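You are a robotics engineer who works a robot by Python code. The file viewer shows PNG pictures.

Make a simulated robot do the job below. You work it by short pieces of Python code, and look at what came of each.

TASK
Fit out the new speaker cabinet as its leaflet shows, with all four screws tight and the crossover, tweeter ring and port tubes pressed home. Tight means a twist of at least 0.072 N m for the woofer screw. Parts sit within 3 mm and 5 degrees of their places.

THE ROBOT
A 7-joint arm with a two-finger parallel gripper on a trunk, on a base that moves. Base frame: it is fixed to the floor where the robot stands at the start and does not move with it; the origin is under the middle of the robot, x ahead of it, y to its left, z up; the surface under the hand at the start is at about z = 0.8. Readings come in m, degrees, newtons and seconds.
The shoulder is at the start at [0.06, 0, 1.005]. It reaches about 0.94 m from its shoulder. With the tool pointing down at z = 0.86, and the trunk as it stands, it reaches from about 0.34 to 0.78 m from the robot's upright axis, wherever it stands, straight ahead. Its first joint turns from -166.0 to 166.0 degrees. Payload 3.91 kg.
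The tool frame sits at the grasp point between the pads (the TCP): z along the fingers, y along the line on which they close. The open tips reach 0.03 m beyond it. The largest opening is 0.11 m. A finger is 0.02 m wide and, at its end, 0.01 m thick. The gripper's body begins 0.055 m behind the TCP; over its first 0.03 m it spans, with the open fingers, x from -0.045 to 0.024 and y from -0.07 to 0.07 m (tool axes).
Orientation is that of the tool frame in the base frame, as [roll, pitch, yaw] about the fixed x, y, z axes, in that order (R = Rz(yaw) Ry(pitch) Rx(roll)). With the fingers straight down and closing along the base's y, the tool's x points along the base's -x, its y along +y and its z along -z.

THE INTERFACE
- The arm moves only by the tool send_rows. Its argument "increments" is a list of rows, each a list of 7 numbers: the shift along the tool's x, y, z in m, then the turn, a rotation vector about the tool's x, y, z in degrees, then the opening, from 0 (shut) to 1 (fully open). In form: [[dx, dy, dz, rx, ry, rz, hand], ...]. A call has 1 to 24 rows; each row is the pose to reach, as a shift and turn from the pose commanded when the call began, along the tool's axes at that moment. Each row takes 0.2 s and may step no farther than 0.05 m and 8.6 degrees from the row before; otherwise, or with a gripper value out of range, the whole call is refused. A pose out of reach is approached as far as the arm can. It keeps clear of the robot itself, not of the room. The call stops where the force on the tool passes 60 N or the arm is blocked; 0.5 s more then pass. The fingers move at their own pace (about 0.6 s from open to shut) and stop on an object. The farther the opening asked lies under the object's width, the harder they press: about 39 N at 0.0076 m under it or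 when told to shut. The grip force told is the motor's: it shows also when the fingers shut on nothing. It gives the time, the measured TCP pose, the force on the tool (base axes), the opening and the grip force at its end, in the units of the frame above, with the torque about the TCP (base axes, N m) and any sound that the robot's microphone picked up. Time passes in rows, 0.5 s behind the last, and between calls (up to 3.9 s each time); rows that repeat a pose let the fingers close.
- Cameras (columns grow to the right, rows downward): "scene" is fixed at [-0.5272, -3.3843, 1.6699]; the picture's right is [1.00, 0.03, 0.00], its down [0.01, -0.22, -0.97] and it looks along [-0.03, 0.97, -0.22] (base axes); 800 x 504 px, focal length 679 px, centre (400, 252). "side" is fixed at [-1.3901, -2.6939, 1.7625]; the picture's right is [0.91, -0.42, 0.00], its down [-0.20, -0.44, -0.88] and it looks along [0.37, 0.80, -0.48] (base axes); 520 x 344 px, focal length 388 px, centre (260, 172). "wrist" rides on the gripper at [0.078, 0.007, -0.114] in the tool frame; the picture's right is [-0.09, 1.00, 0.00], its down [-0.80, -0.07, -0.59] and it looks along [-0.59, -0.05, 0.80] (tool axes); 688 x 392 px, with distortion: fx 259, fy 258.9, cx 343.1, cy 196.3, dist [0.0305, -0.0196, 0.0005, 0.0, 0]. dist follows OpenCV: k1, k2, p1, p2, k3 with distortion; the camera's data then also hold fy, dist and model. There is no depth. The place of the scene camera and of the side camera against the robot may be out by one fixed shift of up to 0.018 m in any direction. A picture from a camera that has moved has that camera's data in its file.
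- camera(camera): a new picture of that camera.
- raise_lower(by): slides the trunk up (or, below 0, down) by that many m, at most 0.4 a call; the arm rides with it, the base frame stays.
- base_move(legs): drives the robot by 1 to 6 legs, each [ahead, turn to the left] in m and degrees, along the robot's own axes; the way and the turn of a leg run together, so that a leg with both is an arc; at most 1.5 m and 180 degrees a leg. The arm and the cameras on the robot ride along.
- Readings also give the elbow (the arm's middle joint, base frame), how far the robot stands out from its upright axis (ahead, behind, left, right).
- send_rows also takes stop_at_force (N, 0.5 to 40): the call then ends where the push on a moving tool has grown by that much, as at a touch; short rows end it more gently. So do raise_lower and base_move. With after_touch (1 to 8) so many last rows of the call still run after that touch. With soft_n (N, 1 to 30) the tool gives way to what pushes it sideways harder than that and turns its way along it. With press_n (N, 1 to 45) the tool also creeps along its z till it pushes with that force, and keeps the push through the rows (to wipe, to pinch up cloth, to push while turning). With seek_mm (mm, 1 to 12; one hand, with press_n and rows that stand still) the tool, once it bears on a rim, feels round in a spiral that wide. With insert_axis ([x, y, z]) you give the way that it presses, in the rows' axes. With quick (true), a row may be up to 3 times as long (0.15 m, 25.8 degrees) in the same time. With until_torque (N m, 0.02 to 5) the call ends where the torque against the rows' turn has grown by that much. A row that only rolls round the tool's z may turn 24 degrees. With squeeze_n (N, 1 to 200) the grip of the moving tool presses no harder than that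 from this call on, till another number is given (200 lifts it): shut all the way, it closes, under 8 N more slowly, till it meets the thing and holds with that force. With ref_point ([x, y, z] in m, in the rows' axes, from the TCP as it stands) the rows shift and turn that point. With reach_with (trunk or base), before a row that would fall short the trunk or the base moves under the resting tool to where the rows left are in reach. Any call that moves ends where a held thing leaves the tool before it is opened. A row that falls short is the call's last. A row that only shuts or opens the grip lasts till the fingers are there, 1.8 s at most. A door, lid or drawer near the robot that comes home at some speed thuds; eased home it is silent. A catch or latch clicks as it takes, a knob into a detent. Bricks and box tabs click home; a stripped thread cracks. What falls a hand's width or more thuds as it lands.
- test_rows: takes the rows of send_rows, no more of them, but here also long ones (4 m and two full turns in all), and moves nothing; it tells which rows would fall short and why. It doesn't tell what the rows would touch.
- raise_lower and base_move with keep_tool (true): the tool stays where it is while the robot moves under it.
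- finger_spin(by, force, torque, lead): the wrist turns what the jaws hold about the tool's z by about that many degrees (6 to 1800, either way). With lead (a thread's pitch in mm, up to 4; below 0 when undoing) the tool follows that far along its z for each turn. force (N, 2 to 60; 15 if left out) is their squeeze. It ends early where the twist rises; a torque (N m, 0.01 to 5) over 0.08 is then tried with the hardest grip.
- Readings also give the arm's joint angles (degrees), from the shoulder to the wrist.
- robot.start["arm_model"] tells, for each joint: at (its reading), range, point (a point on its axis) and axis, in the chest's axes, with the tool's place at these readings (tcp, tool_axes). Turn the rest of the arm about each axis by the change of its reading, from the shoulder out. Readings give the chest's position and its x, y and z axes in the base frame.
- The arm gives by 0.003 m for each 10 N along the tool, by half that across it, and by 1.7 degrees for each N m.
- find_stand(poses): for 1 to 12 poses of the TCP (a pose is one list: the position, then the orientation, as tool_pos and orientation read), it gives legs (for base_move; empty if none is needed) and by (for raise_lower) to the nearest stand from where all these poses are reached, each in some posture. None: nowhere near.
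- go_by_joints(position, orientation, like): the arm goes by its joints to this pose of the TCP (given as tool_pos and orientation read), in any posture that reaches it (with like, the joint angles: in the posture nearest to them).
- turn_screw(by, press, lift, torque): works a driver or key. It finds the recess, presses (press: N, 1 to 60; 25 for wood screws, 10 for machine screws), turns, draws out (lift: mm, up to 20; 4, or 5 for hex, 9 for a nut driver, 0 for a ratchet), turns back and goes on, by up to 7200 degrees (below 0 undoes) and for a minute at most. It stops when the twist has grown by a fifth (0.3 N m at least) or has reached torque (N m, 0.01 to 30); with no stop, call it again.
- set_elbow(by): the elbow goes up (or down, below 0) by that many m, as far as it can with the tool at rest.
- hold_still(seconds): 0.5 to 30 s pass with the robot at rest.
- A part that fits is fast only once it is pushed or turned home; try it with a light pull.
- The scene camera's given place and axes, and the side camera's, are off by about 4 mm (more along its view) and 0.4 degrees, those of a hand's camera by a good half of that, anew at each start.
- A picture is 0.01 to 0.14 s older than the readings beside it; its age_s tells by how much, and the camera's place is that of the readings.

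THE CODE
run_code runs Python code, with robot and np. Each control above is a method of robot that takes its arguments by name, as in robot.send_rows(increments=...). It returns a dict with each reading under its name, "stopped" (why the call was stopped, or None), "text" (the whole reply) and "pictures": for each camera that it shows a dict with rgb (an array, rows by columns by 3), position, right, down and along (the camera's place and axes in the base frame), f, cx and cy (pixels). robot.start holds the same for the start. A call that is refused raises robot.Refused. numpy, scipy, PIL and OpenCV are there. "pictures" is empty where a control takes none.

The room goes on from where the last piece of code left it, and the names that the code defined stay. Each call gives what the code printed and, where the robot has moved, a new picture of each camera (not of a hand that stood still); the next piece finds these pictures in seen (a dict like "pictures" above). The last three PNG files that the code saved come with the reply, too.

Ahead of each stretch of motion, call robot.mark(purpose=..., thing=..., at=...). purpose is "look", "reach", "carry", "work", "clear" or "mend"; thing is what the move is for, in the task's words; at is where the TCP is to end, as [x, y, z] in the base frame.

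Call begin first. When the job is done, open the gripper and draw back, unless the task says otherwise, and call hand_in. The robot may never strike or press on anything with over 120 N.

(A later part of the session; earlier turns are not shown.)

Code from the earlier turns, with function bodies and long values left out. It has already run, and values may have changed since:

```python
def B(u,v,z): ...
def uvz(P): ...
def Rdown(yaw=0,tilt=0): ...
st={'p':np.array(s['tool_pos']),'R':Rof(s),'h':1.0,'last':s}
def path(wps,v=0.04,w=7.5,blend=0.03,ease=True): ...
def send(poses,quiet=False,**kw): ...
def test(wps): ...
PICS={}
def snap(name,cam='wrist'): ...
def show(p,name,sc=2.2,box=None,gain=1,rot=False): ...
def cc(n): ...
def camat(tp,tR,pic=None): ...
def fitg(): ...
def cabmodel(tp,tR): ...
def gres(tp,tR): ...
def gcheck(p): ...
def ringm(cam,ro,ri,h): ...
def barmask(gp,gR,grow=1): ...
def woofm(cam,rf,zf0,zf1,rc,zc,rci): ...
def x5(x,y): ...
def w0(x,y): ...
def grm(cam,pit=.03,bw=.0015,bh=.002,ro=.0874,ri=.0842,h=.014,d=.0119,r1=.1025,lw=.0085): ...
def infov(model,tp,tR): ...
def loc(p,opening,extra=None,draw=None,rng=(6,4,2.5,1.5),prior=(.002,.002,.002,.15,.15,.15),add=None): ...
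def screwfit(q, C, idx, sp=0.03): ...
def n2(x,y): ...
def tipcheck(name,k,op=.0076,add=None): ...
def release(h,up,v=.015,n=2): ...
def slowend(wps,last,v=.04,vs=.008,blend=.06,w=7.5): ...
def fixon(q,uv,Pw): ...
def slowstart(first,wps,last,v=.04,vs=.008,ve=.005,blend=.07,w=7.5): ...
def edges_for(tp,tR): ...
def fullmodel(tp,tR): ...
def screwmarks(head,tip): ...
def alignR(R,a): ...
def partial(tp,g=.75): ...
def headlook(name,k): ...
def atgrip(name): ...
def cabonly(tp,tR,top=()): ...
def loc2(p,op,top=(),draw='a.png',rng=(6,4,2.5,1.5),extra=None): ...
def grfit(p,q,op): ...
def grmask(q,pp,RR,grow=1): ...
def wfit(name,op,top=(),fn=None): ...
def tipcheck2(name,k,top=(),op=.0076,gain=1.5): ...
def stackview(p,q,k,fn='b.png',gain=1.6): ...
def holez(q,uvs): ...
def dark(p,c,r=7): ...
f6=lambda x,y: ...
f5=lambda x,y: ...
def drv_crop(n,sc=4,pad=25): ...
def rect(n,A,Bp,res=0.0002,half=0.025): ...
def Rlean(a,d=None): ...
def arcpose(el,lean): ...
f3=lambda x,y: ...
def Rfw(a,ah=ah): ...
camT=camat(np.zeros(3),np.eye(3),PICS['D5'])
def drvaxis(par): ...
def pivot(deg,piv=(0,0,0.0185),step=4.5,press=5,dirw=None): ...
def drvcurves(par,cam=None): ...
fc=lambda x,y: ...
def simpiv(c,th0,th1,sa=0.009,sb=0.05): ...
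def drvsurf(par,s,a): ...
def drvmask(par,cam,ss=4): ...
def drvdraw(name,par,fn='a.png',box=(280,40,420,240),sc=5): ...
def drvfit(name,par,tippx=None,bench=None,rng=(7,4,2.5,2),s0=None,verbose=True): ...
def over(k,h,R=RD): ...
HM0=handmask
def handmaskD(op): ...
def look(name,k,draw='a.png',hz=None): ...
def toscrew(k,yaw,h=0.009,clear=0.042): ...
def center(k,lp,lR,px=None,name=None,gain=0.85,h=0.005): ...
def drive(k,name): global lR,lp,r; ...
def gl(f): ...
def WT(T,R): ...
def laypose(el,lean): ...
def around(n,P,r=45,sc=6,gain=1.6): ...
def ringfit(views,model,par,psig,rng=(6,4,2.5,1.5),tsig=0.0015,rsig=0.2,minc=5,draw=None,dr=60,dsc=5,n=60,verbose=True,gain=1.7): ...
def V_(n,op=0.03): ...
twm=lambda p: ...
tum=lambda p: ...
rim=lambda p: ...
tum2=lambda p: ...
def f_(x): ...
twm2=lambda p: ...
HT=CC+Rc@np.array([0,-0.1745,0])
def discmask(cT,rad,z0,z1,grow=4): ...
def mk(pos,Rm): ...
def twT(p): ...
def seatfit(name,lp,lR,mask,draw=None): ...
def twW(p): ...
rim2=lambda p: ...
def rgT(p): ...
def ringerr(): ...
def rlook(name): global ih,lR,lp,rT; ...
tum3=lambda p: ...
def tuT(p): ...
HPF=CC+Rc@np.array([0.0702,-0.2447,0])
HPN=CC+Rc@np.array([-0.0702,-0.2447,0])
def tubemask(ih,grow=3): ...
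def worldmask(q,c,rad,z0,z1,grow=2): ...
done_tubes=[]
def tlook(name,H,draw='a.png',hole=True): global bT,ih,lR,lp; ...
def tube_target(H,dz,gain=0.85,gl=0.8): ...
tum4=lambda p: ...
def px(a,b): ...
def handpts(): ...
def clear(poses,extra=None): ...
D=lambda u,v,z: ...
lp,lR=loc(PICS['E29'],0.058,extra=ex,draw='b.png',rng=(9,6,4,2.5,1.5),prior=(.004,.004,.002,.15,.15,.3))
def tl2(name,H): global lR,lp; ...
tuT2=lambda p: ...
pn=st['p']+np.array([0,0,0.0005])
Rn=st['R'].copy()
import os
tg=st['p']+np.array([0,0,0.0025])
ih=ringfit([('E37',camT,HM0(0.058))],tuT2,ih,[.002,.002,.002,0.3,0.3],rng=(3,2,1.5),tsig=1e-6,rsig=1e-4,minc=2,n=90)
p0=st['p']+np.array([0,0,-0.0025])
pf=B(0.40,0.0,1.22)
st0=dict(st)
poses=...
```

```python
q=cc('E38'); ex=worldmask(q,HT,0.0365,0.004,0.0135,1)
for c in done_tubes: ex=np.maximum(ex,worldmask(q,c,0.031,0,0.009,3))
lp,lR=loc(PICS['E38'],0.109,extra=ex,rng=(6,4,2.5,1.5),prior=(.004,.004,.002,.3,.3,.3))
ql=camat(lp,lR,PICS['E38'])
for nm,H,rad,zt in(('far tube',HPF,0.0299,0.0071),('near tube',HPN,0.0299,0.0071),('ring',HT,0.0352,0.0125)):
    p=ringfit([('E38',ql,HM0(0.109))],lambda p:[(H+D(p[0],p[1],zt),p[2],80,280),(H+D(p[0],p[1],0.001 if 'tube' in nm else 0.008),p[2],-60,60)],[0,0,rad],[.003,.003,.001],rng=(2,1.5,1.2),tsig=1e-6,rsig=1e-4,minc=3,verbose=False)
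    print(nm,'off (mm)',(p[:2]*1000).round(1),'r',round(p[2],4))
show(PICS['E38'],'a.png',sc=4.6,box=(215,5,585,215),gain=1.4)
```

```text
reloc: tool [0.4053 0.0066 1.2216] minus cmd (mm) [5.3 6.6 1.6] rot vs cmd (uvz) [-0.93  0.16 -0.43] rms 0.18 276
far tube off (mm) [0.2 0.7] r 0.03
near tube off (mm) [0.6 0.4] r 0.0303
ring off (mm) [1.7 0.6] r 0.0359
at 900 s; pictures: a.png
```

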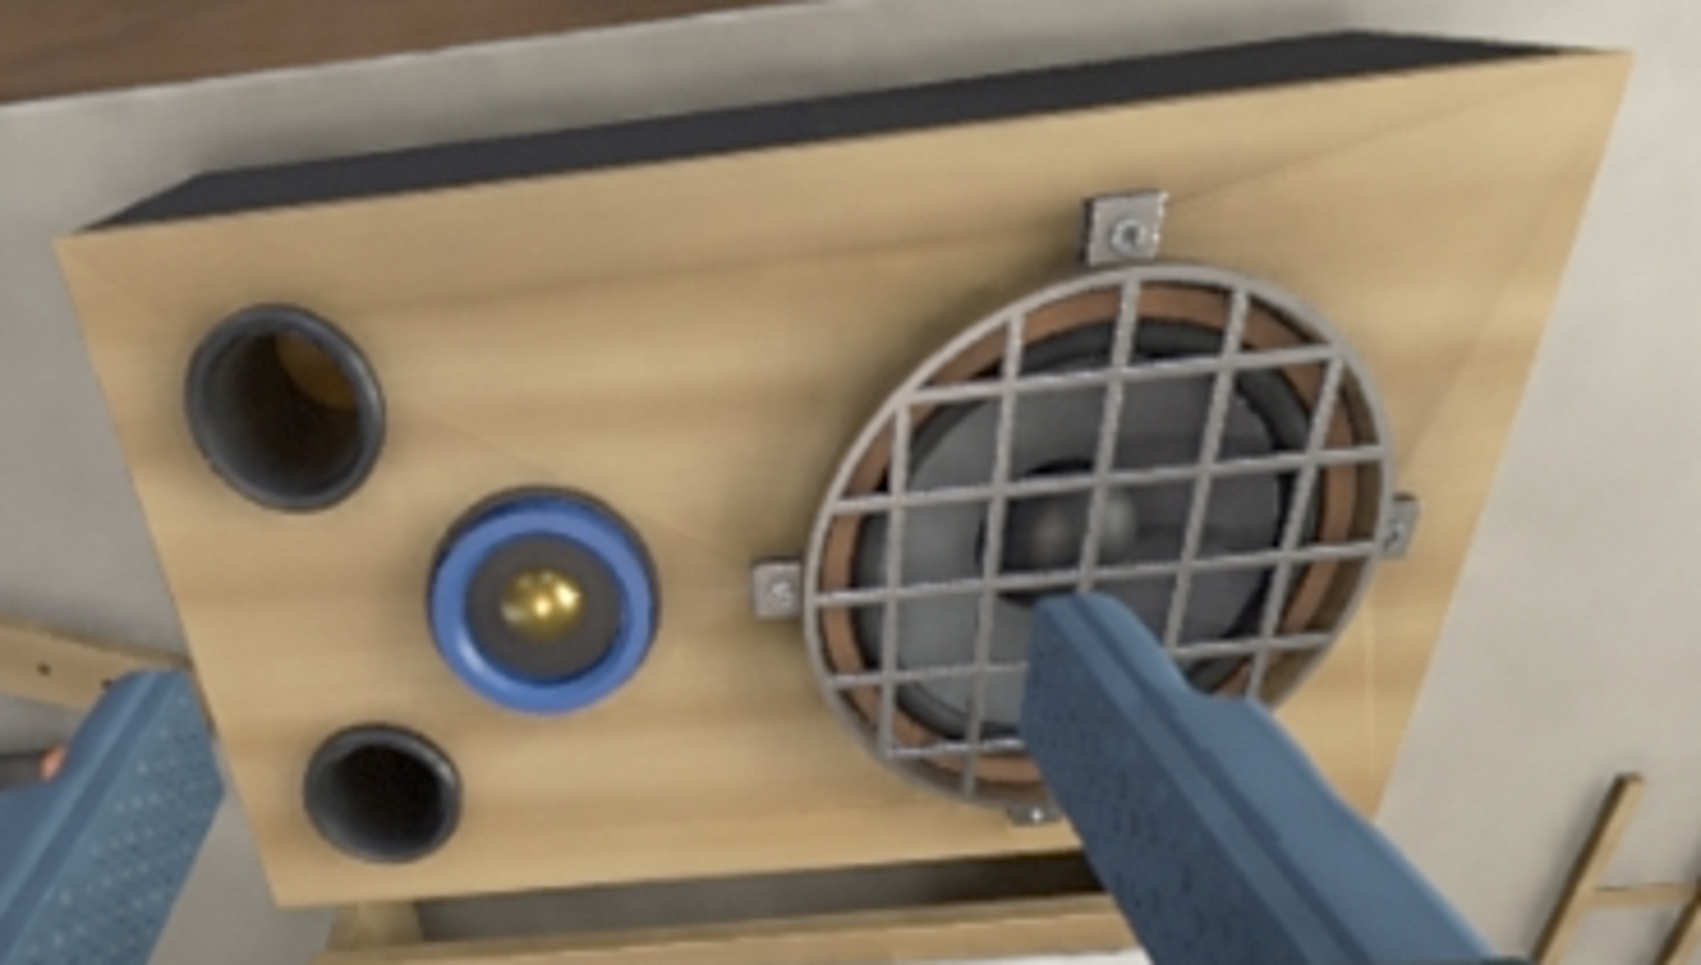

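Request:
hand_in()

```text
Handed in.
```

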